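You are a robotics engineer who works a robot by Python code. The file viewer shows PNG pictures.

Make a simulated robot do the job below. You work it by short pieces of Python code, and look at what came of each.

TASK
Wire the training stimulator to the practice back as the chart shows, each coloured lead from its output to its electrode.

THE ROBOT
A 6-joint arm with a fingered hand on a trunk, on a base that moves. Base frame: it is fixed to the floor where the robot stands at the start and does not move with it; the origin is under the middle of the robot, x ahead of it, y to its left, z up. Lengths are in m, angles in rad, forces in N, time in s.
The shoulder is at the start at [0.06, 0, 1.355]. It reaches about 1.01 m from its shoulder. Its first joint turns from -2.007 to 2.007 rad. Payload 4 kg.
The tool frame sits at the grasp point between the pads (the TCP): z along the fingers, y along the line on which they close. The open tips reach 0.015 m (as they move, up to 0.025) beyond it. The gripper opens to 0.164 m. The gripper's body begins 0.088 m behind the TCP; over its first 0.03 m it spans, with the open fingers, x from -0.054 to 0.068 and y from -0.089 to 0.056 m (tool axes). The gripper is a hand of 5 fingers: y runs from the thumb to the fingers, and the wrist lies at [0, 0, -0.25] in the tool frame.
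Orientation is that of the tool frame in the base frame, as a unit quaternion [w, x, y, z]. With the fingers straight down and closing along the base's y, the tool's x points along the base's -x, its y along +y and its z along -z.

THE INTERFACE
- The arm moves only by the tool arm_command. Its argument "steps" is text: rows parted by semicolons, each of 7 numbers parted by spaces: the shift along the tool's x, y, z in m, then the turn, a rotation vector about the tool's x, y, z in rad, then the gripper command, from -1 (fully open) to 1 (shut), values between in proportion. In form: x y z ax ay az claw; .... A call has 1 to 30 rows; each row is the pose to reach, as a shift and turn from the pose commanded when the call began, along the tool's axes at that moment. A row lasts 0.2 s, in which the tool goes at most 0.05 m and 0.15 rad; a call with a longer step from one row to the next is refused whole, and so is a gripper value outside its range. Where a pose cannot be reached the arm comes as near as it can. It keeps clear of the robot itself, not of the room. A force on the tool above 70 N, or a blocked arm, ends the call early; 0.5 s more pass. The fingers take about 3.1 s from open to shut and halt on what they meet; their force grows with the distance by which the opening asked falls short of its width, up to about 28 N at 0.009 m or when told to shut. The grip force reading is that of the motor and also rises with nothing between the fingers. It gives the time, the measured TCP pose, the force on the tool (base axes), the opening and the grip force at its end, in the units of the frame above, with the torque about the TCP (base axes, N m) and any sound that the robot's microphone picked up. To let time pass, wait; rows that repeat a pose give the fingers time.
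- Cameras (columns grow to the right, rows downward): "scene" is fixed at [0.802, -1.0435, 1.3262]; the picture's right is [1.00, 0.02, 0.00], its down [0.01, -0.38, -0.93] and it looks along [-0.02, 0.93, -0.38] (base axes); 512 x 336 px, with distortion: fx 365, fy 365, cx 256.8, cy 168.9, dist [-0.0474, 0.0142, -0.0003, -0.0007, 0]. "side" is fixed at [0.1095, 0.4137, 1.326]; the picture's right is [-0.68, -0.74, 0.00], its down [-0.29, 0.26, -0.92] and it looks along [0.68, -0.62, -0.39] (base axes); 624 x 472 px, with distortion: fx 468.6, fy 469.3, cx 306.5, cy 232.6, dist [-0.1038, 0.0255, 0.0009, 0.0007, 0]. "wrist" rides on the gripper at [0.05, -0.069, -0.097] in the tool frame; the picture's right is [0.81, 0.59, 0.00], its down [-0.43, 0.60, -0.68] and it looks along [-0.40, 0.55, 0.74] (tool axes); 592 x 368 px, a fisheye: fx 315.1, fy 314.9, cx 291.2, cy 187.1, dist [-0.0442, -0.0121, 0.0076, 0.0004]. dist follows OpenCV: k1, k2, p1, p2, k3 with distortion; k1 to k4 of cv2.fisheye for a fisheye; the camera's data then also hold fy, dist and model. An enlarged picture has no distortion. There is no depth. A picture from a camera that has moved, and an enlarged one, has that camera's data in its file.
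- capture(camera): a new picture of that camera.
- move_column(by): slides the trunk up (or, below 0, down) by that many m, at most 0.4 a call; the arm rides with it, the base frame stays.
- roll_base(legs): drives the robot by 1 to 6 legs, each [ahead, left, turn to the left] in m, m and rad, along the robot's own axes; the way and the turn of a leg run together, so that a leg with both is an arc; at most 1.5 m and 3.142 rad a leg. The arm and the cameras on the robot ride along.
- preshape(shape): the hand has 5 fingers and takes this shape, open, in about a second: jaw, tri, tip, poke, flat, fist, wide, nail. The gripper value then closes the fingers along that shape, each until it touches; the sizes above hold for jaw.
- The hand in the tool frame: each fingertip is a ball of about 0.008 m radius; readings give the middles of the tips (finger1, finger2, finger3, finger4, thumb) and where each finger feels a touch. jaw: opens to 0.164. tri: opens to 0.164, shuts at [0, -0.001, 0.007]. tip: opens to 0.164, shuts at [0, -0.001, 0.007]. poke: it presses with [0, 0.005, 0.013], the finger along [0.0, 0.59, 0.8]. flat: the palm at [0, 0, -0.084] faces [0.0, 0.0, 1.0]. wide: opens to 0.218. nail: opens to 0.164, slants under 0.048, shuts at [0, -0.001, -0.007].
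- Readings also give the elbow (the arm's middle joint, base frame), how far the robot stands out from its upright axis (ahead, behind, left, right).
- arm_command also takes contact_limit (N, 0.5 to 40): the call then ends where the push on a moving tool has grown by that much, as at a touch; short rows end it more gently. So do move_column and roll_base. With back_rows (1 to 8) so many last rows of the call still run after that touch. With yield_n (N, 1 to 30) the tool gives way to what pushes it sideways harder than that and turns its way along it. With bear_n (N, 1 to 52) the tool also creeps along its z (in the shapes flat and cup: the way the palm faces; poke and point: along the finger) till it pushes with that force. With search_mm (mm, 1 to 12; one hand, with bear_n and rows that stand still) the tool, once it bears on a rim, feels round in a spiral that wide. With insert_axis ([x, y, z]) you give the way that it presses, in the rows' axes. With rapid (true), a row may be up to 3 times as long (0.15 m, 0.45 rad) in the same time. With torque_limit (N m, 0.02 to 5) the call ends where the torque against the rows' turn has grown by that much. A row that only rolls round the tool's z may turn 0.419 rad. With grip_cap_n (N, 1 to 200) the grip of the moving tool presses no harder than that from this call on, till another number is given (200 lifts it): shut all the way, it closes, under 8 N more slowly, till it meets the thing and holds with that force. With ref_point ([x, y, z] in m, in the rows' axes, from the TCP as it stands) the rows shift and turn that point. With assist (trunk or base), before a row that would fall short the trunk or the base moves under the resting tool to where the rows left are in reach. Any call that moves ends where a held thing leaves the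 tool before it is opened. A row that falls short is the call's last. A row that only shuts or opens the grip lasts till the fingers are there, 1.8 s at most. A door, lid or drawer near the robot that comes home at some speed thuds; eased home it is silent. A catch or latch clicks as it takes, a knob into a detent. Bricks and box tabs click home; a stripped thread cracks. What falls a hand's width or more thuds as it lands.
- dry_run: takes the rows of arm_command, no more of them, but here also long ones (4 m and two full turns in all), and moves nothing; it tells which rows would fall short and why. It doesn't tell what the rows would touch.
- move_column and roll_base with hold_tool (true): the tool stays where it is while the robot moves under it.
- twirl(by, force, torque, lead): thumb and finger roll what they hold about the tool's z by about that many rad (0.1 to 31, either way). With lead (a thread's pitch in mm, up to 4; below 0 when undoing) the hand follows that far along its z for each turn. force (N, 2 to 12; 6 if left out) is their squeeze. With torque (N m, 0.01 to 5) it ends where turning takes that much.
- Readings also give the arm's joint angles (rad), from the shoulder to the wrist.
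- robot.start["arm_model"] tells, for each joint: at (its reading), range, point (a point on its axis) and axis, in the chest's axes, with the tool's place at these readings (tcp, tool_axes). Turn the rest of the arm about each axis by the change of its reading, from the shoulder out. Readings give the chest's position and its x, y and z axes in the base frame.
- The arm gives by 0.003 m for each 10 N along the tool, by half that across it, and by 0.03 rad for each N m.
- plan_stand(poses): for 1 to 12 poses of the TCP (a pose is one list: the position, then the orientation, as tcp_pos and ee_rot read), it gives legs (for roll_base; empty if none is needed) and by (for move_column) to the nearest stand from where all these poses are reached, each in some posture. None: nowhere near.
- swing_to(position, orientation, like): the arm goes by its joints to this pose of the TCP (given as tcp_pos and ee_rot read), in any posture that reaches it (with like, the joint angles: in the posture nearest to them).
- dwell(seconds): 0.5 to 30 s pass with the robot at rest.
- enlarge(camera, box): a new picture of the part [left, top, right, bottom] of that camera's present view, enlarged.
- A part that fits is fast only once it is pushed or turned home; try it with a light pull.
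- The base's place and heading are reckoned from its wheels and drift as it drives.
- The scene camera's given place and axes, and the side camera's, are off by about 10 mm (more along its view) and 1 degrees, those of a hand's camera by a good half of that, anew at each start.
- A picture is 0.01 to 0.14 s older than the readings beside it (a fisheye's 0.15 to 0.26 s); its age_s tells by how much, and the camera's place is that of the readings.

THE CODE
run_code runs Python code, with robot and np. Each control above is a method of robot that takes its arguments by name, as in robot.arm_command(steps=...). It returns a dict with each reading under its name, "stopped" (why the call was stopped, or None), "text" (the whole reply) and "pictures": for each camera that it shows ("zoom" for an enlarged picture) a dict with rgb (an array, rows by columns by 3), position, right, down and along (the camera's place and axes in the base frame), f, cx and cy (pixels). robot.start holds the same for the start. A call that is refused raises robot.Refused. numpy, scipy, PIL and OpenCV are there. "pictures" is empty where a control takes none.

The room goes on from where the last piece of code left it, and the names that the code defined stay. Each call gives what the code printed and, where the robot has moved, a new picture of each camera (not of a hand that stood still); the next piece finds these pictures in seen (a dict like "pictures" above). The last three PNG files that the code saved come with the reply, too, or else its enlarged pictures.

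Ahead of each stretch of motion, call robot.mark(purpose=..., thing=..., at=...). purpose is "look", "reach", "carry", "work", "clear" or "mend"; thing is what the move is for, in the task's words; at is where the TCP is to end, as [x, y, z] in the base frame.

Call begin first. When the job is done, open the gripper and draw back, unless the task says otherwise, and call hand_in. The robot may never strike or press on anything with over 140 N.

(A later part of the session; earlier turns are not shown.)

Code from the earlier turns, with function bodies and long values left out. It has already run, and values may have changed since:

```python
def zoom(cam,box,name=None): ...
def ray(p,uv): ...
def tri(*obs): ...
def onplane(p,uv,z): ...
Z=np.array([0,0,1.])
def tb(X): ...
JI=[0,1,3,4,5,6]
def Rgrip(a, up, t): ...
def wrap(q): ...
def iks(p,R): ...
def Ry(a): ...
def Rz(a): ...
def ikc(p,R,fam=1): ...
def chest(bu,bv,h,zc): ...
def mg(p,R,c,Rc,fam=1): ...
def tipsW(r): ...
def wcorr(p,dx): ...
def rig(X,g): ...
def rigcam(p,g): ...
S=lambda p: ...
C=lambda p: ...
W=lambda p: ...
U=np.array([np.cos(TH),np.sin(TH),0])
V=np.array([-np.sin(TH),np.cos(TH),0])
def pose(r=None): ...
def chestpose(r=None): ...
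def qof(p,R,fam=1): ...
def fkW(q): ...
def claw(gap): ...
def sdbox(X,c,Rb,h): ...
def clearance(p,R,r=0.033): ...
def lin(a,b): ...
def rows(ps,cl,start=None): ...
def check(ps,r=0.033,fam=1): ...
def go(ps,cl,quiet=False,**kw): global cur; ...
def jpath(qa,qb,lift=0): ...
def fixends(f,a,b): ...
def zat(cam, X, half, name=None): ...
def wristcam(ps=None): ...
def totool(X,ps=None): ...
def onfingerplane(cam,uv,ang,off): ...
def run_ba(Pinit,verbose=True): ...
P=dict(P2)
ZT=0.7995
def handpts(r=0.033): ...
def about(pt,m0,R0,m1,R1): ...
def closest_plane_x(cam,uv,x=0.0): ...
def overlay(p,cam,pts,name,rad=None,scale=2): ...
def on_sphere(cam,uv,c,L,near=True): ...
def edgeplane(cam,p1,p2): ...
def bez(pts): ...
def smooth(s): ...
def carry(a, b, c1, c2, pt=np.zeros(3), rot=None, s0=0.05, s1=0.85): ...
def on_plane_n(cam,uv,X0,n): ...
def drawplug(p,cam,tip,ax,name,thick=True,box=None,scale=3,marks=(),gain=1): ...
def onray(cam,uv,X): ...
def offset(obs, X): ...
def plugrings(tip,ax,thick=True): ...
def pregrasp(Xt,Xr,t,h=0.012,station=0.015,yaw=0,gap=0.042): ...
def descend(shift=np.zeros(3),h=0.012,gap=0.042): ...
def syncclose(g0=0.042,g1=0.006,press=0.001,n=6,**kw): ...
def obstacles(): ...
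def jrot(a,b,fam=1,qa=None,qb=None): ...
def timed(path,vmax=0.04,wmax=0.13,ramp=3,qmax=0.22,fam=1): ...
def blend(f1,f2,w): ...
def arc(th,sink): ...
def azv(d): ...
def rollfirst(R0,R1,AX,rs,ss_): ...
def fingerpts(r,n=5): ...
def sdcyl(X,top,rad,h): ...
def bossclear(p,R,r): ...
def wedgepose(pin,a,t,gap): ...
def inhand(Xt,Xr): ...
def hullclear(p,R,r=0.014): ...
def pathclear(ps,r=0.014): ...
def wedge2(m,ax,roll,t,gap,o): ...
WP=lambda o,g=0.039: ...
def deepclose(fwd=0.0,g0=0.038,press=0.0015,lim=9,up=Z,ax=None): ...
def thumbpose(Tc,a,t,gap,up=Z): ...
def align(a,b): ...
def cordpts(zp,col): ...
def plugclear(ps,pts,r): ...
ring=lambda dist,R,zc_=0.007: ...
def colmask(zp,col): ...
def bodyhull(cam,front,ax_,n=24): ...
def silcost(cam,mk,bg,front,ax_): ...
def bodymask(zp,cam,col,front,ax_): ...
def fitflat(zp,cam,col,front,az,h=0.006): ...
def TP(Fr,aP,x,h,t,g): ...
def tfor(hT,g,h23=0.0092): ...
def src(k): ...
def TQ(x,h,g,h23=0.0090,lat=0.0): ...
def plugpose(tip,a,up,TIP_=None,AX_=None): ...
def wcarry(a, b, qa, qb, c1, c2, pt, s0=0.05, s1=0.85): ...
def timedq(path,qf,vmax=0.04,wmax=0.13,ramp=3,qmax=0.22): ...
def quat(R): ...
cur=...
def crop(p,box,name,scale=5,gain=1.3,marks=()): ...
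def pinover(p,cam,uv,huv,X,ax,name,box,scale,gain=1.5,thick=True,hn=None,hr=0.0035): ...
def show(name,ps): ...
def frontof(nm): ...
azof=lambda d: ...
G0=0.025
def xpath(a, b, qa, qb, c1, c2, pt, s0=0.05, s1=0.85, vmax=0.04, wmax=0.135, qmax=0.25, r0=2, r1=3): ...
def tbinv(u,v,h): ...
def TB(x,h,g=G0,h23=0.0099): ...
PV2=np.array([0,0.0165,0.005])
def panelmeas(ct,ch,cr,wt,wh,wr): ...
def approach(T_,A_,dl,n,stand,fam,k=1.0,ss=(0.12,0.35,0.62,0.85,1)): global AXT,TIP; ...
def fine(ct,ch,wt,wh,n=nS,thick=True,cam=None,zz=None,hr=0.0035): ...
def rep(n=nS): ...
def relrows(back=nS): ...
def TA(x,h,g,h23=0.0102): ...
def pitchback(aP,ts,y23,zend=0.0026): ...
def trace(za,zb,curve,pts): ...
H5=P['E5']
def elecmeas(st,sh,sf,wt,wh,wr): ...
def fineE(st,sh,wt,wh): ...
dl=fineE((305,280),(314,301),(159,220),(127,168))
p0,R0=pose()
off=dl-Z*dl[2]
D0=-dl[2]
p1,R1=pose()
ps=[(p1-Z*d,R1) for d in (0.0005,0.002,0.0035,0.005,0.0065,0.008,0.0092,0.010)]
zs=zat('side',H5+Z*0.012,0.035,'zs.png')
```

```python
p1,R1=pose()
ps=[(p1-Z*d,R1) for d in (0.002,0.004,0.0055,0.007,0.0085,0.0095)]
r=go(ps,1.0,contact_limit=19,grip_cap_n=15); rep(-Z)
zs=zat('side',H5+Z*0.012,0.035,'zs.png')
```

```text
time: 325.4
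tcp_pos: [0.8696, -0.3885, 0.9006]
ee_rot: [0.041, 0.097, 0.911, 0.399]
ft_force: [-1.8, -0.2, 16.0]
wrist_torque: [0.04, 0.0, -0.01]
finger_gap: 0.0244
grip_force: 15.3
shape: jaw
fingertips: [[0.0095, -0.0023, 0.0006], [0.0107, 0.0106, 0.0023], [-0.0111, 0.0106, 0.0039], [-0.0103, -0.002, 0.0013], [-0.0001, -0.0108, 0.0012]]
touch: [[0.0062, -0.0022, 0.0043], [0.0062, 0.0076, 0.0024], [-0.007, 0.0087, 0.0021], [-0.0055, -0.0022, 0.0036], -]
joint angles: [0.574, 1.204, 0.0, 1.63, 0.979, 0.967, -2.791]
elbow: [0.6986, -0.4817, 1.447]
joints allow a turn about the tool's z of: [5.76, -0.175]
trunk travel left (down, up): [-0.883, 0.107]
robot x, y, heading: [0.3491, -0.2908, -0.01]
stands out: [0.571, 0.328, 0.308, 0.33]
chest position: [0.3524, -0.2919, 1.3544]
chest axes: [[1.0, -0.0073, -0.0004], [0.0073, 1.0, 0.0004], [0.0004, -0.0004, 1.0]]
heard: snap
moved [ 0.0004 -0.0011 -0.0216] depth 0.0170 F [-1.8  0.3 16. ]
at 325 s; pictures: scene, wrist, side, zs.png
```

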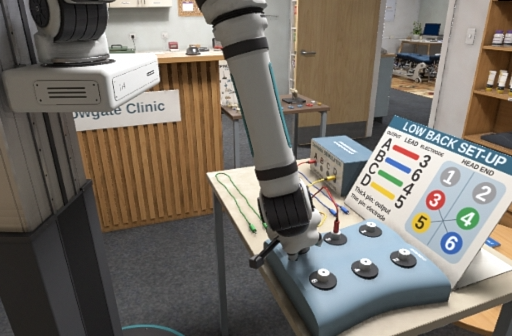

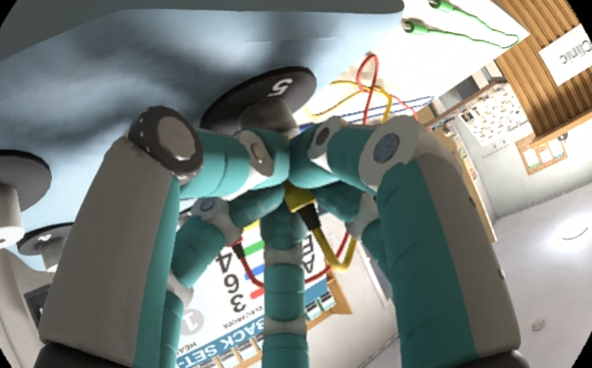

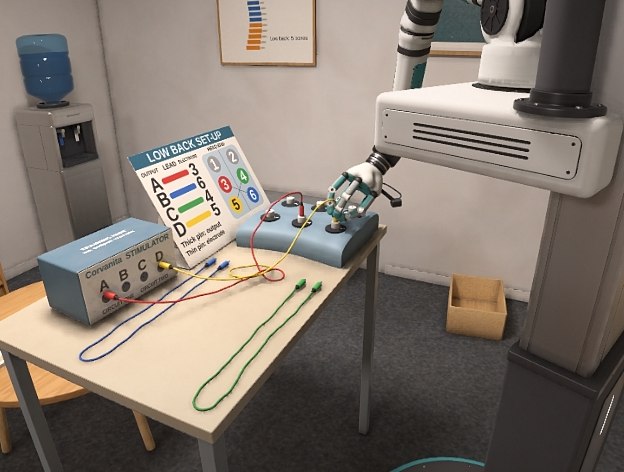

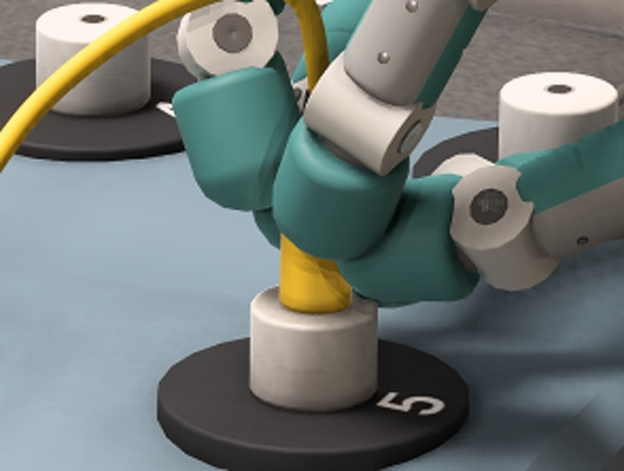

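```python
p2,R2=pose()
ps=[(p2+Z*d,R2) for d in (0.003,0.0055,0.007,0.008,0.008,0.008)]
r=go(ps,1.0,contact_limit=22); rep(-Z)
zs=zat('side',H5+Z*0.012,0.035,'zs.png')
Xa=tbinv(0.86,-0.44,0.01); za=zat('side',Xa,0.14,'zs2.png'); zb=zat('scene',Xa,0.14,'zc2.png')
```

```text
time: 327.1
tcp_pos: [0.869, -0.388, 0.9026]
ee_rot: [0.04, 0.097, 0.913, 0.394]
ft_force: [-0.3, -2.0, -1.2]
mean force: [-0.53, -1.92, -1.43]
wrist_torque: [-0.12, -0.02, 0.03]
finger_gap: 0.0244
grip_force: 15.1
shape: jaw
fingertips: [[0.0089, -0.0041, 0.0021], [0.0111, 0.009, 0.0033], [-0.011, 0.0097, 0.003], [-0.0093, -0.0047, 0.002], [-0.0004, -0.0115, 0.002]]
touch: [[0.0061, -0.0029, 0.0039], [0.0052, 0.0078, 0.0026], [-0.0076, 0.0079, 0.0017], [-0.0059, -0.0032, 0.0029], -]
joint angles: [0.571, 1.19, 0.0, 1.646, 0.979, 0.956, -2.791]
elbow: [0.699, -0.4798, 1.4526]
joints allow a turn about the tool's z of: [5.76, -0.175]
trunk travel left (down, up): [-0.883, 0.107]
robot x, y, heading: [0.3492, -0.2908, -0.01]
stands out: [0.571, 0.328, 0.308, 0.328]
chest position: [0.3531, -0.2916, 1.3549]
chest axes: [[1.0, -0.0073, -0.0017], [0.0073, 1.0, 0.0005], [0.0017, -0.0006, 1.0]]
moved [-0.     -0.0004 -0.0196] depth 0.0150 F [-0.9 -1.8 -1.2]
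at 327 s; pictures: scene, wrist, side, zs.png, zs2.png, zc2.png
```

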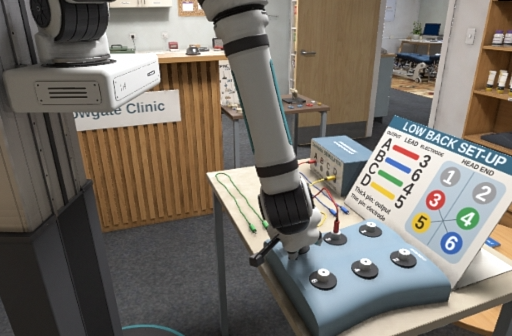

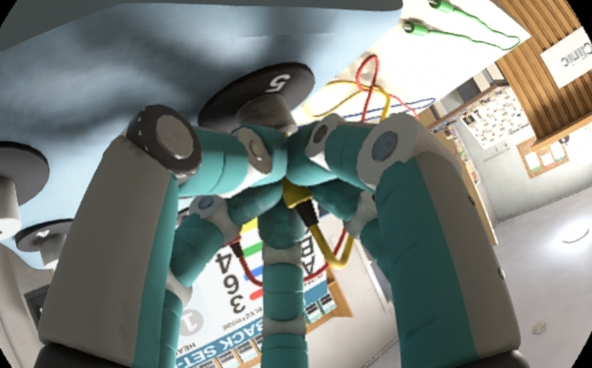

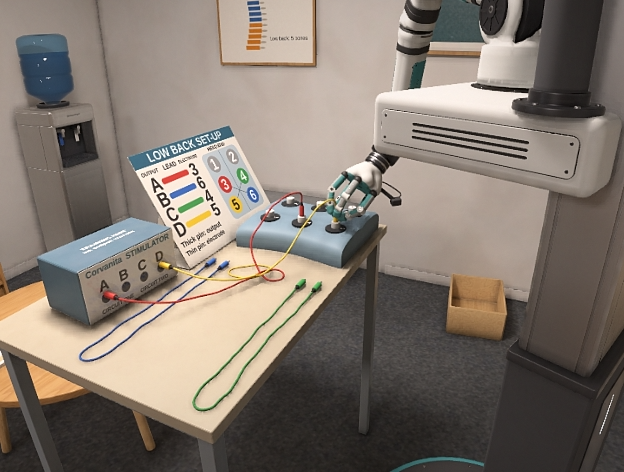

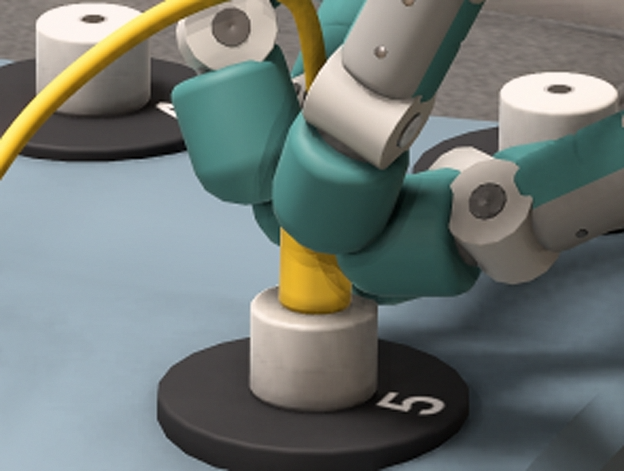

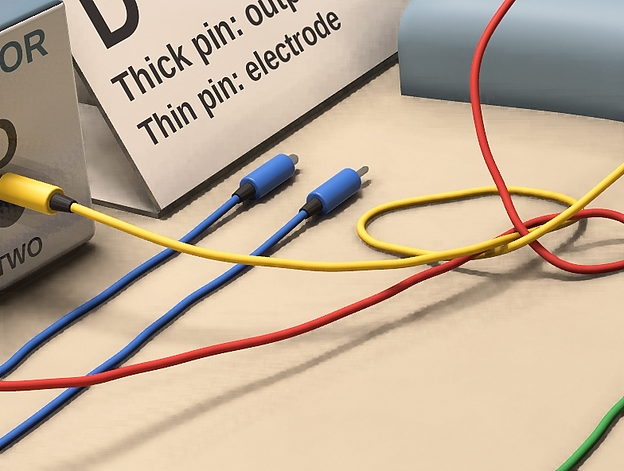

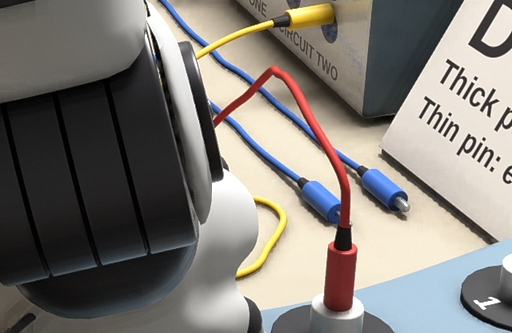

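```python
post=lambda e:np.array([P[e]+Z*h for h in np.linspace(0,0.07,12)])
for az in (200,215,232,245):
    pb=plugpose(P['E4']-Z*0.0135,-Z,azv(az)); pc=plugpose(P['E6']-Z*0.0135,-Z,azv(az))
    print(az,'E4: clear of 6,3',plugclear([pb],post('E6'),0.013),plugclear([pb],post('E3'),0.013),qof(*pb,1)[JI].round(2),' E6: clear of 4,5',plugclear([pc],post('E4'),0.013),plugclear([pc],post('E5'),0.013),qof(*pc,1)[JI].round(2))
Xa=tbinv(0.653,-0.478,0.006); zs=zat('side',Xa,0.06,'zs.png'); zc=zat('scene',Xa,0.06,'zc.png')
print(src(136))
```

```text
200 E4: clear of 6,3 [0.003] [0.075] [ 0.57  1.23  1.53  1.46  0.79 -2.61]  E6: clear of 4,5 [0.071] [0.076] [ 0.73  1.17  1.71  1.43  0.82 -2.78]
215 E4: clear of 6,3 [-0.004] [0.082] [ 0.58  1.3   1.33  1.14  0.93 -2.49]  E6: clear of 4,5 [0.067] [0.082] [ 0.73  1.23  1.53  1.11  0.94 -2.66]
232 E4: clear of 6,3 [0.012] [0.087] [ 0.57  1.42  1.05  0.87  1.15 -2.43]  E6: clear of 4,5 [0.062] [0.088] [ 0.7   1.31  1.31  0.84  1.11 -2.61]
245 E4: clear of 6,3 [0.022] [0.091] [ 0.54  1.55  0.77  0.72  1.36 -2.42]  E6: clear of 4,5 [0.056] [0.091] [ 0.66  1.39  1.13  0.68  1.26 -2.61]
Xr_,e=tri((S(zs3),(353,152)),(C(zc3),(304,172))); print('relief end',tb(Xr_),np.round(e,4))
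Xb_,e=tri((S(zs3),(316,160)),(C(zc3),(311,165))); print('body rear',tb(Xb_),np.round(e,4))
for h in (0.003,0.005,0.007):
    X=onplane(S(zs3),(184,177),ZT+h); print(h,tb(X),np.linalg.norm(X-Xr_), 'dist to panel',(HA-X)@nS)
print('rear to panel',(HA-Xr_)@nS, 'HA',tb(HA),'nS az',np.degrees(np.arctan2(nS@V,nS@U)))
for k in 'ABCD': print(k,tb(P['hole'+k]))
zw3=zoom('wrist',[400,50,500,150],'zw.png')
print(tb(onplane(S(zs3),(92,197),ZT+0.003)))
at 327 s; pictures: zs.png, zc.png
```

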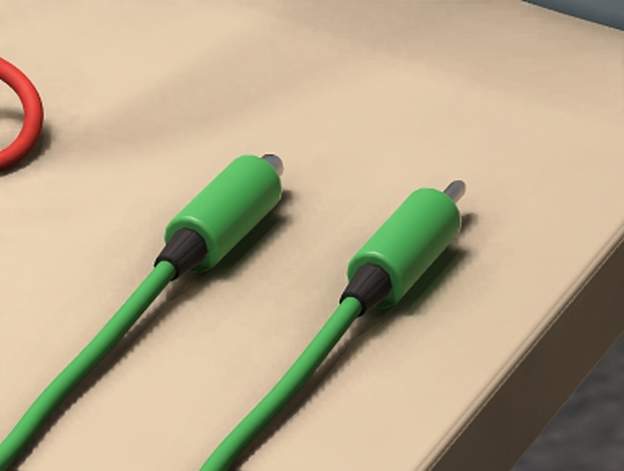

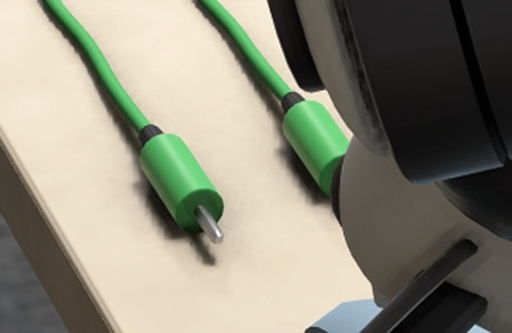

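```python
Gkr,e=tri((S(zs),(166,268)),(C(zc),(288,96))); print('Gk r',tb(Gkr).round(4),e)
Gnr,e=tri((S(zs),(351,305)),(C(zc),(146,128))); print('Gn r',tb(Gnr).round(4),e)
Gnt,e=tri((S(zs),(460,184)),(C(zc),(219,238))); print('Gn t',tb(Gnt).round(4),e,np.linalg.norm(Gnt-Gnr),azof(Gnt-Gnr))
Gkt=onplane(S(zs),(274,161),Gnt[2]); print('Gk t',tb(Gkt).round(4),np.linalg.norm(Gkt-Gkr),azof(Gkt-Gkr))
Xa=tbinv(0.75,-0.5,0.06); za=zat('side',Xa,0.2,'zs2.png'); zw=zoom('wrist',[280,20,440,180],'zw.png')
```

```text
Gk r [ 0.6713 -0.4518  0.0074] [0.00013717481018762914, 0.00013717481018747413]
Gn r [ 0.6328 -0.4538  0.0074] [0.00015850493644119402, 0.00015850493644118868]
Gn t [ 0.6332 -0.5063  0.0069] [0.00014488169292285725, 0.00014488169292281494] 0.05247527977938634 270.422212070446
Gk t [ 0.6709 -0.4995  0.0069] 0.04770219130670965 269.53595462354735
at 327 s; pictures: zs2.png, zw.png
```

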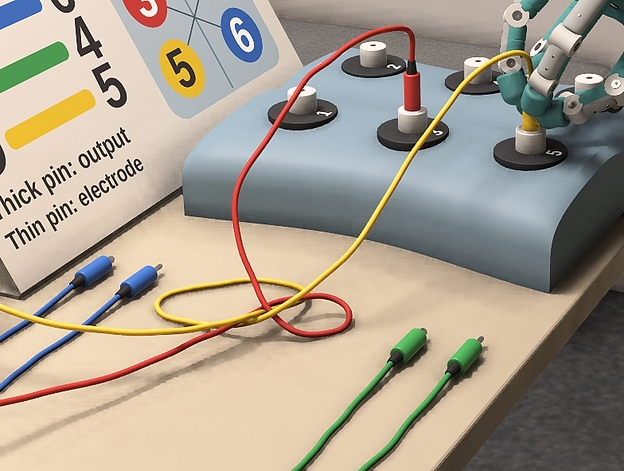

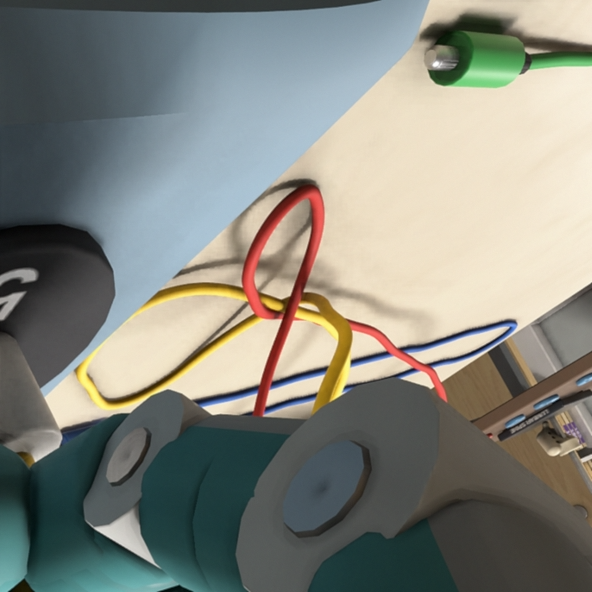

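```python
Tg,e=tri((S(za),(262,314)),(W(zw),(298,308))); print('tangle',tb(Tg).round(3),e)
Rl,e=tri((S(za),(351,318)),(W(zw),(312,190))); print('red loop end',tb(Rl).round(3),e)
def onvert(cam,uv,A,B):
    n=np.cross(B-A,Z); o,d=ray(cam,uv); return o+d*((A-o)@n)/(d@n)
ya=np.array([onvert(S(za),uv,P['E5'],Tg) for uv in [(529,62),(517,52),(490,62),(462,85),(430,130),(390,190),(352,250),(310,290),(275,310)]])
print(np.array([tb(x) for x in ya]).round(3))
dens=lambda a:np.vstack([np.linspace(x,y,8) for x,y in zip(a[:-1],a[1:])])
yarch=dens(np.vstack([[P['E5'],P['E5']+Z*0.04],ya])); rloop=dens(np.array([Tg,(Tg+Rl)/2+Z*0.01,Rl]))
aP=azv(269.6); Fk=Gkt-aP*0.009; Fk[2]=ZT+0.006; Fk=Fk+aP*(-0.0003)
pb=TP(Fk,aP,-0.0008,0.030,14,G0); qb=qof(*pb,1); print('q',qb.round(2),plugclear([pb],yarch,0.0205),plugclear([pb],rloop,0.0205))
for x,h in ((0,0.0166),(0.009,0.0159)):
    pp=TB(x,h); print(qof(*pp,1).round(2),plugclear([pp],yarch,0.0205),plugclear([pp],rloop,0.0205))
m=Fk-aP*0.022; m[2]=ZT+0.0125
for t in (30,48):
    R=Rgrip(aP,Z,np.radians(t)); pp=(m-R@PV2,R); print(t,qof(*pp,1).round(2),plugclear([pp],yarch,0.0205),plugclear([pp],rloop,0.0205))
pa=pose(); Ra=pa[1]
rel=[(0.0,0,0.0225),(0.0005,0.001,0.027),(0.002,0.003,0.034),(0.006,0.005,0.041),(0.014,0.007,0.046),(0.027,0.011,0.046),(0.042,0.020,0.046)]
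ps0=[(pa[0]-Ra[:,2]*z+Z*h,Ra) for z,h,g in rel]; cl0=[claw(x[2]) for x in rel]
print([hullclear(*x,0.008+g/2) for x,(z,h,g) in zip(ps0,rel)]); print([plugclear([x],yarch,0.008+g/2)[0] for x,(z,h,g) in zip(ps0,rel)])
p1=ps0[-1]; q1=qof(*p1,1)
rot=blend(lambda s:lin(p1,pb)(s)[1],jrot(p1,pb),0.6)
ps1=timed(carry(p1,pb,Z*0.07-U*0.02+V*0.02,Z*0.2-U*0.03,rot=rot,s0=0.0,s1=0.9),vmax=0.035,wmax=0.12,qmax=0.25,ramp=2)
pc=plugclear(ps1,yarch,0.028)
for (p,R),c in zip(ps1,pc): print(tb(p).round(3),qof(p,R,1)[JI].round(2),hullclear(p,R,0.028),c)
```

```text
tangle [ 0.767 -0.459  0.018] [0.0008591561606655087, 0.0008591561606655022]
red loop end [ 0.721 -0.494  0.007] [0.0007756876685444264, 0.0007756876685444992]
[[ 0.67  -0.672  0.134]
 [ 0.675 -0.661  0.144]
 [ 0.685 -0.638  0.143]
 [ 0.696 -0.615  0.132]
 [ 0.708 -0.589  0.107]
 [ 0.723 -0.557  0.073]
 [ 0.736 -0.526  0.039]
 [ 0.751 -0.494  0.022]
 [ 0.763 -0.468  0.017]]
q [-0.42  1.12  0.    1.97 -1.31  0.25 -0.22] [0.036] [0.024]
[-0.38  1.14  0.    1.95 -1.31  0.19 -0.26] [0.029] [0.015]
[-0.35  1.14  0.    1.95 -1.31  0.17 -0.29] [0.023] [0.012]
30 [-0.55  1.21  0.    1.88 -1.32  0.53 -0.09] [0.03] [0.019]
48 [-0.71  1.35  0.    1.73 -1.19  0.86 -0.08] [0.036] [0.024]
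[{'E5': -0.0028, 'D5': 0.01, 'back': 0.0099}, {'E5': -0.001, 'D5': 0.0101, 'back': 0.0097}, {'E5': 0.0025, 'D5': 0.0112, 'back': 0.0105}, {'E5': 0.0082, 'D5': 0.0139, 'back': 0.0129}, {}, {}, {}]
[-0.001, 0.001, 0.003, 0.004, 0.003, 0.008, 0.026]
[ 0.647 -0.703  0.159] [ 0.61  1.06  1.7   0.86  1.01 -2.69] {} 0.028
[ 0.644 -0.697  0.168] [ 0.58  1.02  1.72  0.78  0.99 -2.61] {} 0.029
[ 0.642 -0.685  0.179] [ 0.53  0.96  1.75  0.68  0.96 -2.49] {} 0.029
[ 0.64  -0.672  0.186] [ 0.47  0.91  1.78  0.58  0.93 -2.37] {} 0.026
[ 0.639 -0.657  0.192] [ 0.4   0.86  1.82  0.48  0.88 -2.25] {} 0.024
[ 0.639 -0.642  0.195] [ 0.32  0.82  1.86  0.38  0.83 -2.13] {} 0.026
[ 0.639 -0.627  0.197] [ 0.24  0.78  1.91  0.27  0.77 -2.01] {} 0.031
[ 0.639 -0.61   0.197] [ 0.15  0.74  1.96  0.16  0.7  -1.87] {} 0.035
[ 0.64  -0.592  0.196] [ 0.06  0.72  2.02  0.04  0.63 -1.72] {} 0.04
[ 0.642 -0.572  0.191] [-0.03  0.7   2.07 -0.11  0.55 -1.54] {} 0.048
[ 0.644 -0.55   0.183] [-0.13  0.7   2.12 -0.29  0.46 -1.33] {} 0.056
[ 0.647 -0.528  0.17 ] [-0.23  0.72  2.16 -0.5   0.39 -1.09] {} 0.065
[ 0.651 -0.508  0.152] [-0.3   0.76  2.17 -0.72  0.33 -0.85] {} 0.07
[ 0.655 -0.49   0.127] [-0.36  0.83  2.16 -0.94  0.29 -0.61] {} 0.07
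[ 0.661 -0.477  0.097] [-0.4   0.92  2.11 -1.14  0.27 -0.41] {} 0.063
[ 0.666 -0.47   0.065] [-0.42  1.02  2.05 -1.24  0.26 -0.3 ] {} 0.049
[ 0.669 -0.468  0.043] [-0.42  1.08  2.   -1.29  0.26 -0.25] {} 0.036
[ 0.671 -0.468  0.032] [-0.42  1.12  1.97 -1.31  0.25 -0.22] {'table': 0.0123} 0.03
at 327 s; pictures: none, as the robot has not moved
```

```python
cl=cl0+[claw(0.046 if i<8 else 0.040 if i<10 else 0.033 if i<12 else G0) for i in range(len(ps1))]
robot.mark(purpose='reach',thing='green lead, thick plug',at=list(map(float,pb[0])))
r=go(ps0+ps1,cl)
print(np.array([tb(x) for x in tipsW(cur)]).round(4))
Xm=Fk-aP*0.012
zs=zat('side',H5+Z*0.02,0.08,'zs.png'); zw=zoom('wrist',[230,80,410,260],'zw.png')
Fw,azw=fitflat(zw,W(zw),'green',Fk,269.6); print('fixed',tb(Fk).round(4))
drawplug(zw,W(zw),Fw+azv(azw)*0.009,azv(azw),'a.png',scale=1.5)
```

```text
time: 333.2
tcp_pos: [0.796, -0.1873, 0.8322]
ee_rot: [0.022, -0.179, 0.976, -0.12]
ft_force: [-0.2, -0.7, 0.4]
wrist_torque: [0.01, 0.0, 0.02]
finger_gap: 0.0256
grip_force: 0.2
shape: jaw
fingertips: [[0.0188, -0.0059, 0.0064], [0.0117, 0.0171, 0.0064], [-0.012, 0.0171, 0.006], [-0.0193, -0.0058, 0.0074], [0.0001, -0.0197, 0.0065]]
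joint angles: [-0.421, 1.108, 0.0, 1.972, -1.293, 0.253, -0.232]
elbow: [0.7172, -0.1587, 1.478]
joints allow a turn about the tool's z of: [3.142, -2.793]
trunk travel left (down, up): [-0.883, 0.107]
robot x, y, heading: [0.3492, -0.2908, -0.01]
stands out: [0.506, 0.328, 0.308, 0.308]
chest position: [0.3535, -0.2891, 1.3554]
chest axes: [[1.0, -0.0073, -0.0016], [0.0073, 1.0, -0.0016], [0.0016, 0.0016, 1.0]]
[[ 0.6526 -0.4738  0.0279]
 [ 0.66   -0.4515  0.0223]
 [ 0.6837 -0.4518  0.0227]
 [ 0.6906 -0.4744  0.0269]
 [ 0.6711 -0.4874  0.0312]]
green front [ 0.6699 -0.4918  0.006 ] az 265.7 cost 1 of 9584
fixed [ 0.6709 -0.4902  0.006 ]
at 333 s; pictures: scene, wrist, side, zs.png, zw.png, a.png
```

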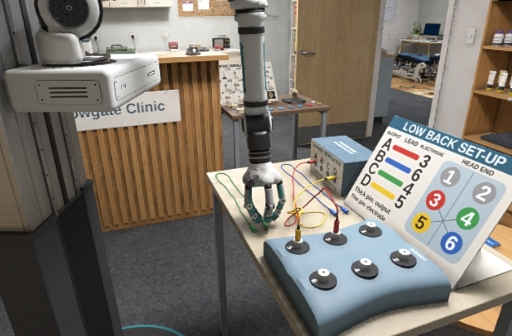

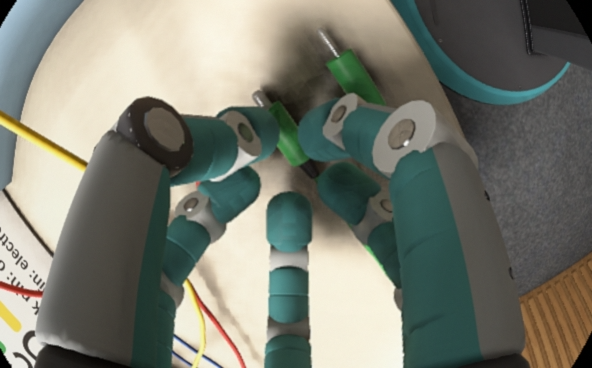

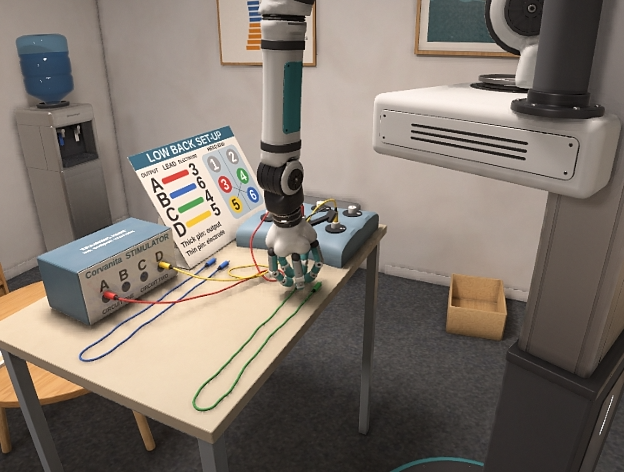

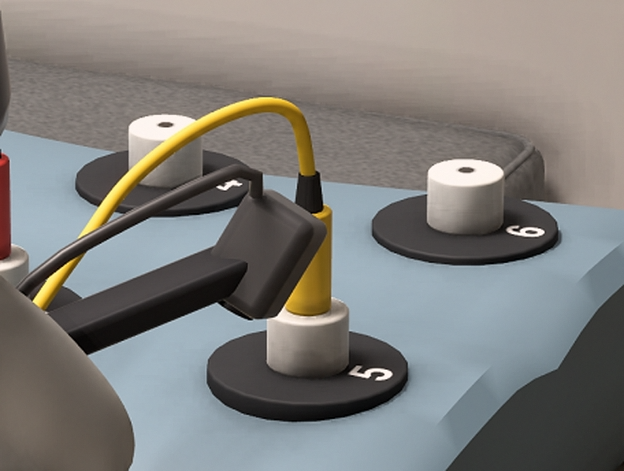

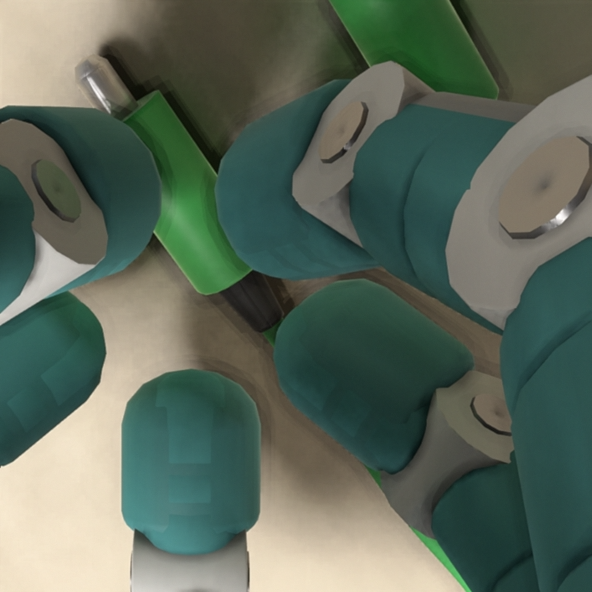

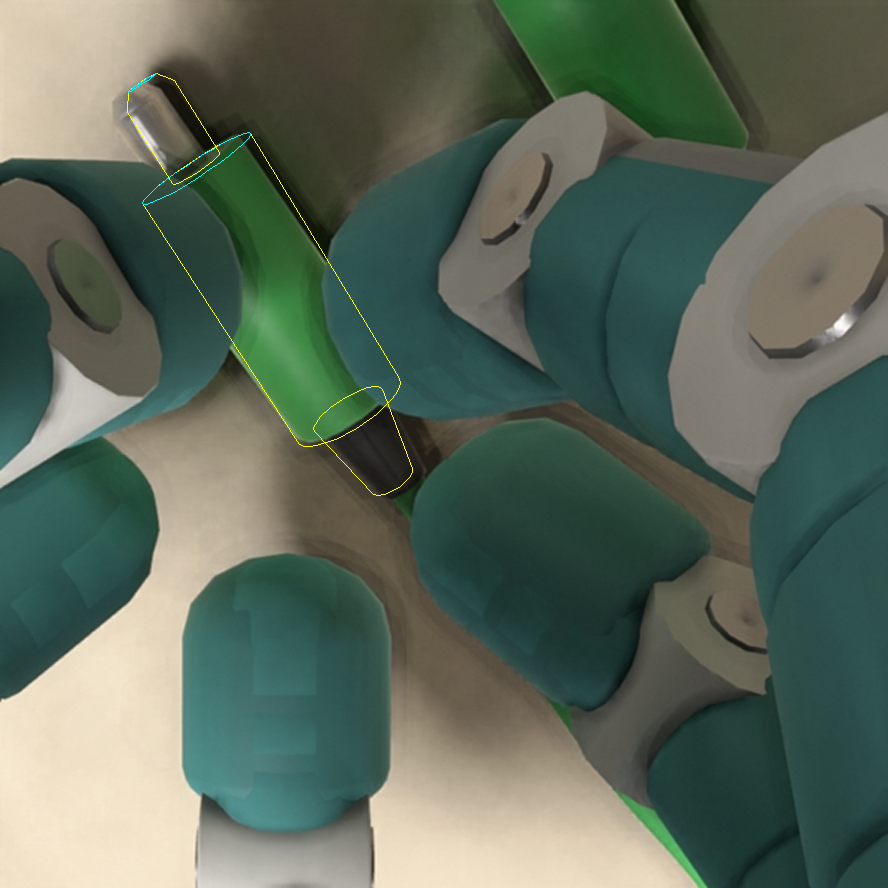

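```python
Tw=onplane(W(zw),(87,62),ZT+0.006); Rw=onplane(W(zw),(268,322),ZT+0.006); print(tb(Tw).round(4),tb(Rw).round(4),np.linalg.norm(Tw-Rw),azof(Tw-Rw))
a_=(Tw-Rw)/np.linalg.norm(Tw-Rw); Fw=Tw-a_*0.009; print('front wrist',tb(Fw).round(4),'less bias',tb(Fw-pose()[1][:,0]*0.0022-a_*0.0009).round(4))
drawplug(zw,W(zw),Tw,a_,'a.png',scale=1.5)
```

```text
[ 0.6708 -0.5005  0.006 ] [ 0.672 -0.454  0.006] 0.046557757746225524 268.4797653643925
front wrist [ 0.671  -0.4915  0.006 ] less bias [ 0.6732 -0.4907  0.006 ]
at 333 s; pictures: a.png
```

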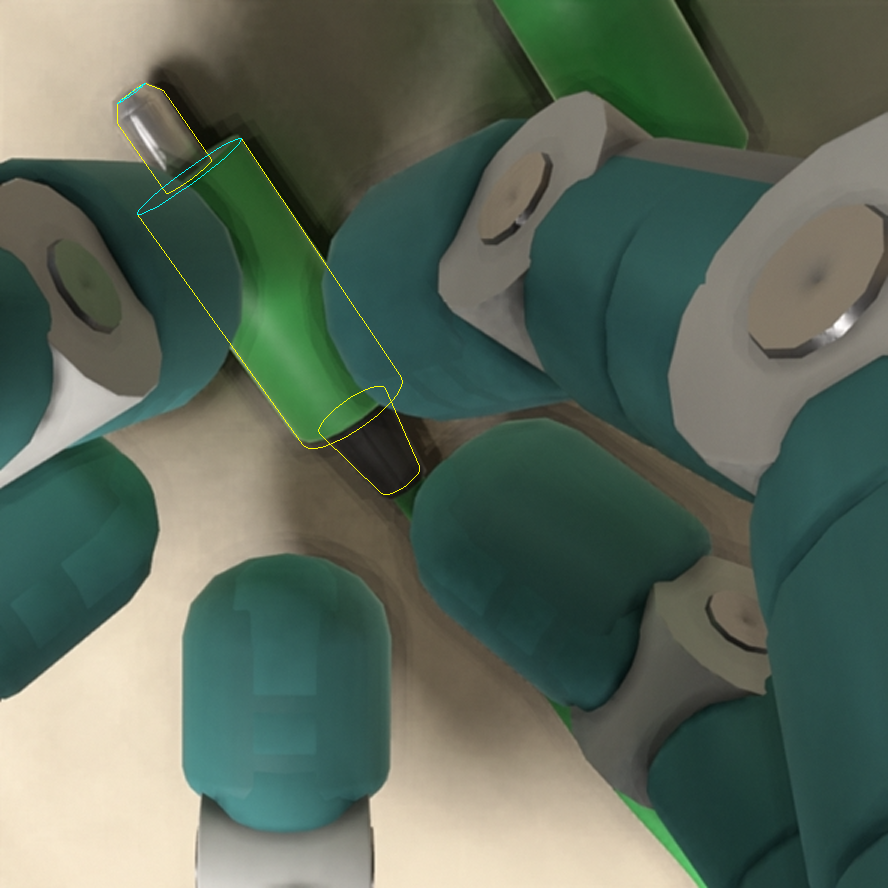

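```python
Fk=tbinv(0.6728,-0.4906,0.006); aP=azv(268.9)
seq=[(-0.0012,0.027),(-0.0005,0.0225),(-0.0003,0.0195),(-0.0003,0.0176),(0.0003,0.0166),(0.002,0.0164),(0.004,0.0163),(0.006,0.0162),(0.008,0.016),(0.0094,0.0159)]
ps=[TB(*s) for s in seq]
r=go(ps,claw(G0),contact_limit=7,grip_cap_n=1)
print(np.array([tb(x) for x in tipsW(cur)]).round(4))
Xm=Fk-aP*0.010+Z*0.006
zs=zat('side',Xm,0.05,'zs.png'); zc=zat('scene',Xm,0.05,'zc.png'); zw=zoom('wrist',[230,90,410,270],'zw.png')
```

```text
time: 335.2
tcp_pos: [0.8021, -0.1905, 0.8212]
ee_rot: [0.019, -0.177, 0.98, -0.088]
ft_force: [-1.1, 1.3, 5.3]
wrist_torque: [-0.07, -0.05, -0.02]
finger_gap: 0.025
grip_force: 0.1
shape: jaw
fingertips: [[0.0188, -0.0059, 0.0064], [0.0117, 0.0171, 0.0064], [-0.012, 0.0171, 0.006], [-0.0193, -0.0058, 0.0074], [0.0002, -0.0186, 0.0054]]
touch: [-, [0.0054, 0.0162, 0.009], -, -, [0.0022, -0.0174, 0.0127]]
joint angles: [-0.368, 1.131, 0.0, 1.951, -1.292, 0.185, -0.284]
elbow: [0.7256, -0.1736, 1.4687]
joints allow a turn about the tool's z of: [3.316, -2.793]
trunk travel left (down, up): [-0.883, 0.107]
robot x, y, heading: [0.3492, -0.2908, -0.01]
stands out: [0.512, 0.328, 0.308, 0.308]
chest position: [0.3532, -0.2892, 1.3554]
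chest axes: [[1.0, -0.0073, -0.0013], [0.0073, 1.0, -0.0016], [0.0013, 0.0016, 1.0]]
stopped in row 8: the force on the tool changed by as much as was asked; the commanded pose now lies on the row's line, as far along as the tool got
[[ 0.6571 -0.4786  0.0163]
 [ 0.6646 -0.4561  0.0123]
 [ 0.6883 -0.4564  0.0128]
 [ 0.6952 -0.4794  0.0156]
 [ 0.6754 -0.4912  0.0197]]
at 336 s; pictures: scene, wrist, side, zs.png, zc.png, zw.png
```

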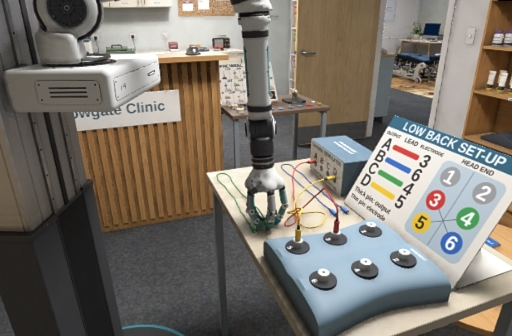

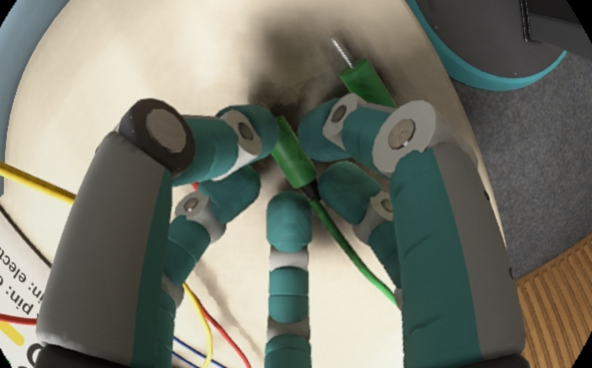

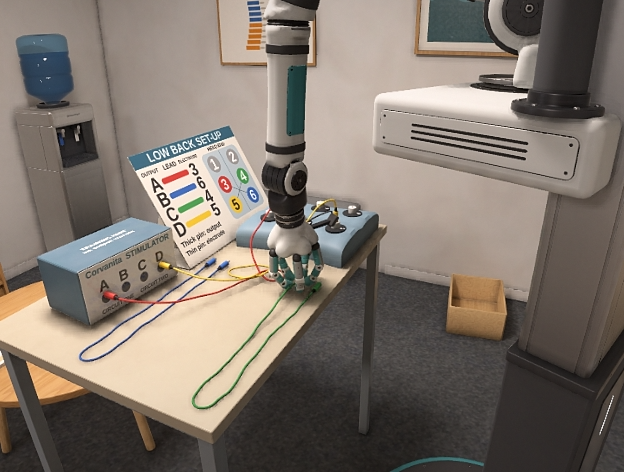

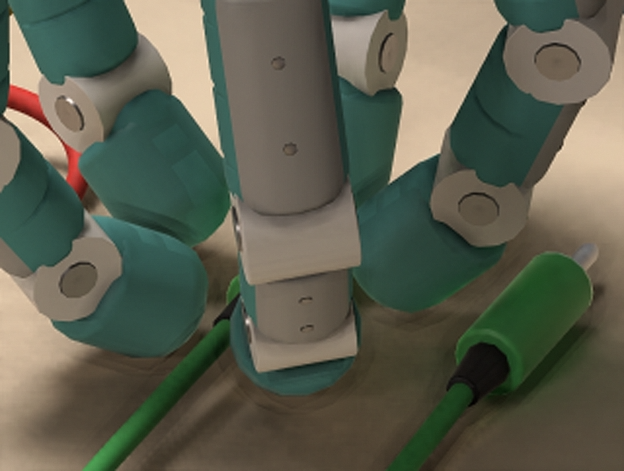

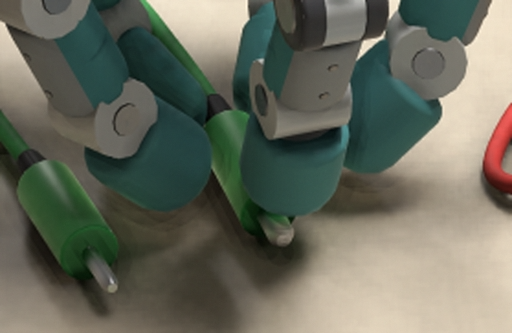

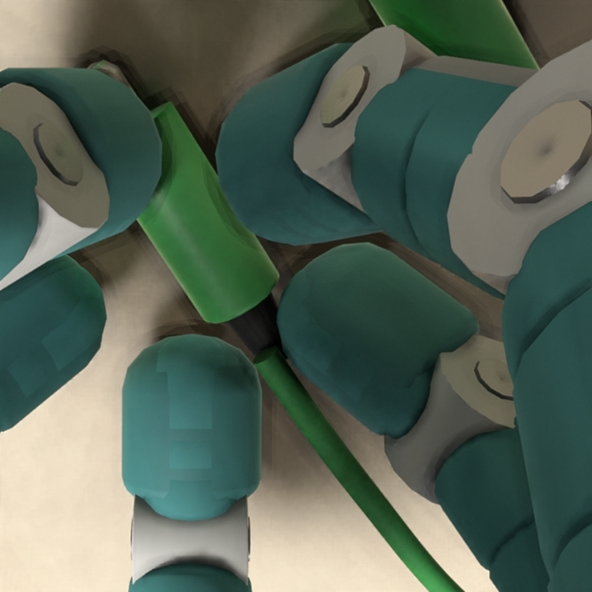

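```python
p_,R_=pose()
robot.mark(purpose='mend',thing='green lead, thick plug',at=list(map(float,p_+Z*0.003)))
r=go([(p_+Z*0.004-aP*0.001,R_),(p_+Z*0.0062-aP*0.003,R_)],claw(G0))
print(np.array([tb(x) for x in tipsW(cur)]).round(4))
zc=zat('scene',Xm,0.05,'zc.png'); zw=zoom('wrist',[230,80,410,260],'zw.png')
```

```text
time: 336.8
tcp_pos: [0.8002, -0.1875, 0.8242]
ee_rot: [0.017, -0.178, 0.98, -0.087]
ft_force: [-0.2, -0.6, 0.1]
wrist_torque: [-0.01, 0.02, 0.02]
finger_gap: 0.0253
grip_force: 0.1
shape: jaw
fingertips: [[0.0188, -0.0059, 0.0064], [0.0108, 0.0163, 0.0061], [-0.012, 0.0171, 0.006], [-0.0193, -0.0058, 0.0074], [0.0007, -0.0204, 0.007]]
joint angles: [-0.374, 1.119, 0.0, 1.962, -1.267, 0.185, -0.302]
elbow: [0.7232, -0.1732, 1.474]
joints allow a turn about the tool's z of: [3.316, -2.618]
trunk travel left (down, up): [-0.883, 0.107]
robot x, y, heading: [0.3492, -0.2908, -0.01]
stands out: [0.51, 0.328, 0.308, 0.308]
chest position: [0.3536, -0.2892, 1.3554]
chest axes: [[1.0, -0.0073, -0.0016], [0.0073, 1.0, -0.0016], [0.0016, 0.0016, 1.0]]
[[ 0.6564 -0.4751  0.0194]
 [ 0.6648 -0.4533  0.0158]
 [ 0.6876 -0.4529  0.0158]
 [ 0.6945 -0.4758  0.0185]
 [ 0.6742 -0.4898  0.0214]]
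at 337 s; pictures: scene, wrist, side, zc.png, zw.png
```

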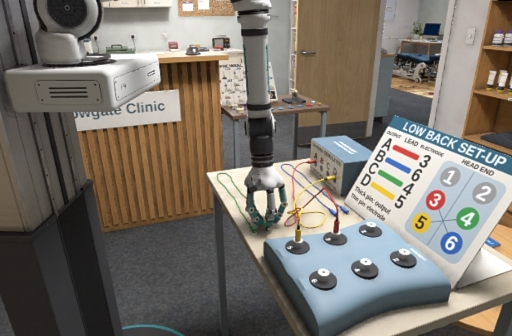

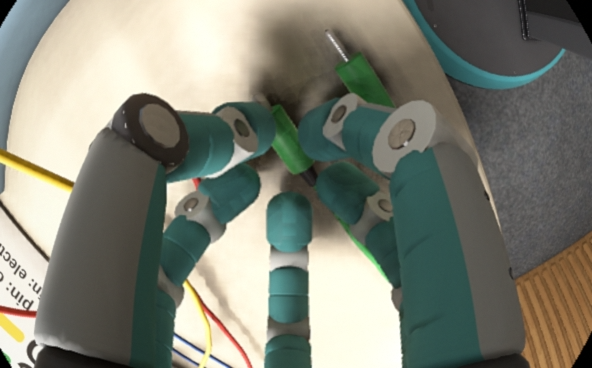

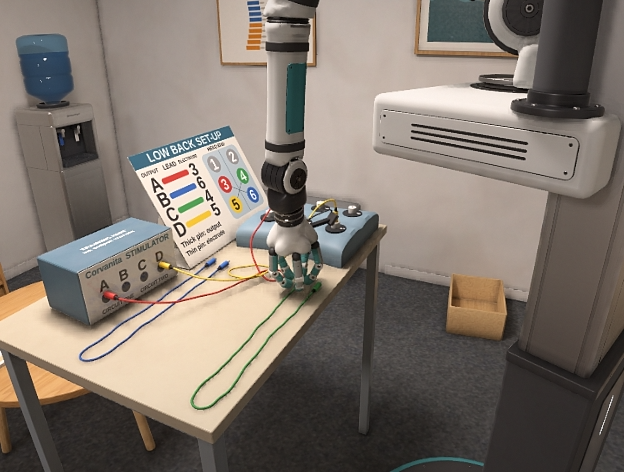

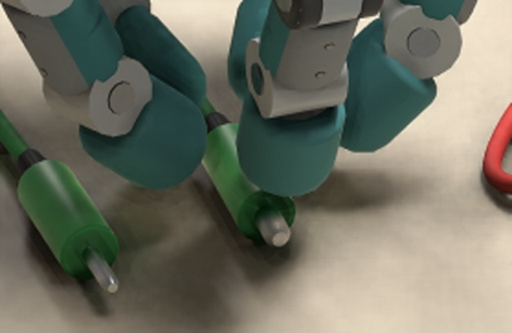

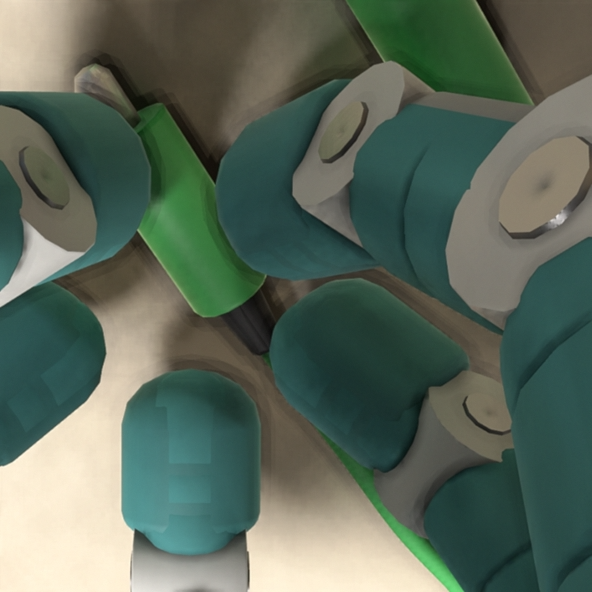

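```python
for h in (0.006,0.0068):
    Tw=onplane(W(zw),(85,68),ZT+h); Rw=onplane(W(zw),(267,346),ZT+h); a_=(Tw-Rw)/np.linalg.norm(Tw-Rw); Fw=Tw-a_*0.009
    print(h,'tip',tb(Tw).round(4),'relief',tb(Rw).round(4),np.linalg.norm(Tw-Rw).round(4),azof(a_).round(1),'front less bias',tb(Fw-pose()[1][:,0]*0.0022-a_*0.0009).round(4))
print('scene',tb(onplane(C(zc),(280,236),ZT+0.0069)).round(4),tb(onplane(C(zc),(212,114),ZT+0.0074)).round(4))
drawplug(zw,W(zw),Tw,a_,'a.png',scale=1.5,marks=tipsW(cur))
print(tb(pose()[0]).round(4))
```

```text
0.006 tip [ 0.6709 -0.5024  0.006 ] relief [ 0.675  -0.4554  0.006 ] 0.0472 265.0 front less bias [ 0.674  -0.4926  0.006 ]
0.0068 tip [ 0.6706 -0.5025  0.0068] relief [ 0.6747 -0.4558  0.0068] 0.0469 265.0 front less bias [ 0.6737 -0.4927  0.0068]
scene [ 0.671  -0.501   0.0069] [ 0.6749 -0.4526  0.0074]
[ 0.6753 -0.4685  0.0247]
at 337 s; pictures: a.png
```

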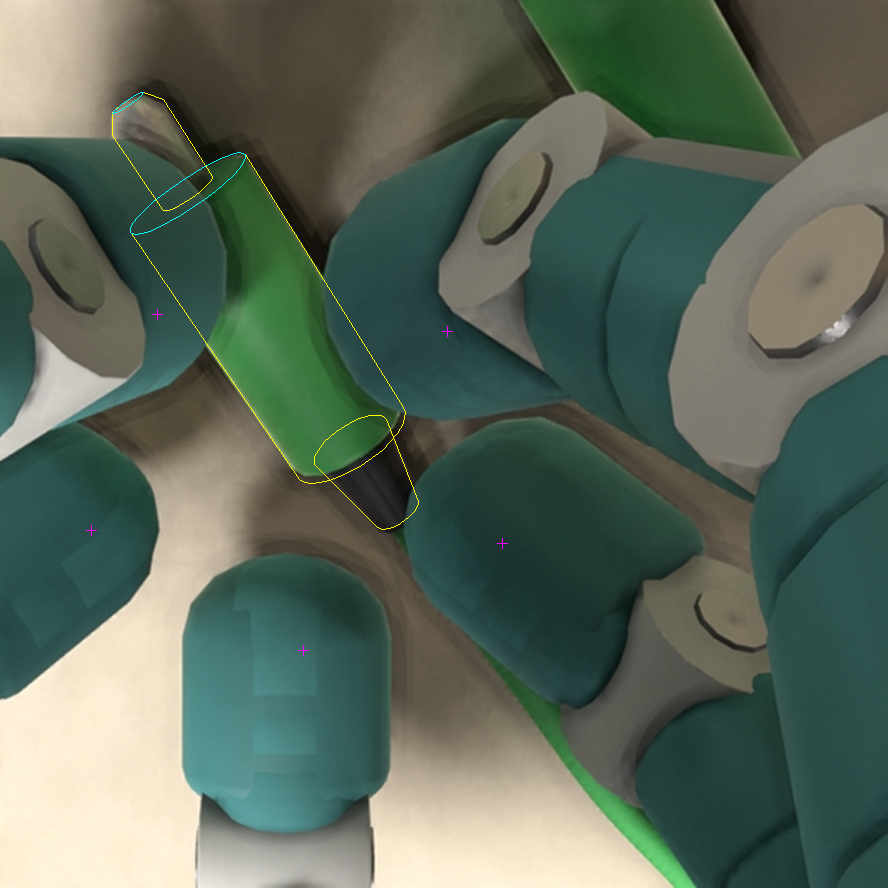

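```python
Fk=tbinv(0.6721,-0.4924,0.006); aP=azv(265.2)
seq=[(-0.0010,0.0225,0.014),(-0.0004,0.0212,0.0125),(-0.0003,0.0197,0.011),(0.0,0.0186,0.0103),(0.0016,0.0183,0.010),(0.0036,0.0182,0.0099),(0.0056,0.0179,0.0099),(0.0073,0.0173,0.0099),(0.0086,0.0168,0.0099),(0.0095,0.0164,0.0099)]
ps=[TB(x,h,G0,h23) for x,h,h23 in seq]
robot.mark(purpose='reach',thing='green lead, thick plug',at=list(map(float,ps[-1][0])))
r=go(ps,claw(G0),contact_limit=7)
print(np.array([tb(x) for x in tipsW(cur)]).round(4))
zs=zat('side',Xm,0.05,'zs.png'); zc=zat('scene',Xm,0.05,'zc.png'); zw=zoom('wrist',[230,90,410,270],'zw.png')
```

```text
time: 339.3
tcp_pos: [0.8022, -0.1996, 0.8199]
ee_rot: [0.01, -0.145, 0.986, -0.085]
ft_force: [-0.2, -0.2, 0.6]
wrist_torque: [-0.05, 0.0, -0.02]
finger_gap: 0.0258
grip_force: 0.1
shape: jaw
fingertips: [[0.0188, -0.0059, 0.0064], [0.0127, 0.0165, 0.0076], [-0.012, 0.0171, 0.006], [-0.0193, -0.0058, 0.0074], [0.0007, -0.0204, 0.007]]
touch: [-, -, -, -, [0.0004, -0.0161, 0.0108]]
joint angles: [-0.34, 1.134, 0.0, 1.944, -1.183, 0.183, -0.353]
elbow: [0.7315, -0.1814, 1.4661]
joints allow a turn about the tool's z of: [3.316, -2.618]
trunk travel left (down, up): [-0.883, 0.107]
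robot x, y, heading: [0.3492, -0.2908, -0.01]
stands out: [0.513, 0.328, 0.308, 0.308]
chest position: [0.3536, -0.2893, 1.3554]
chest axes: [[1.0, -0.0073, -0.0016], [0.0073, 1.0, -0.0015], [0.0016, 0.0015, 1.0]]
[[ 0.6534 -0.4857  0.0152]
 [ 0.6613 -0.4645  0.0102]
 [ 0.6859 -0.4657  0.0115]
 [ 0.6913 -0.489   0.014 ]
 [ 0.6702 -0.5016  0.017 ]]
at 339 s; pictures: scene, wrist, side, zs.png, zc.png, zw.png
```

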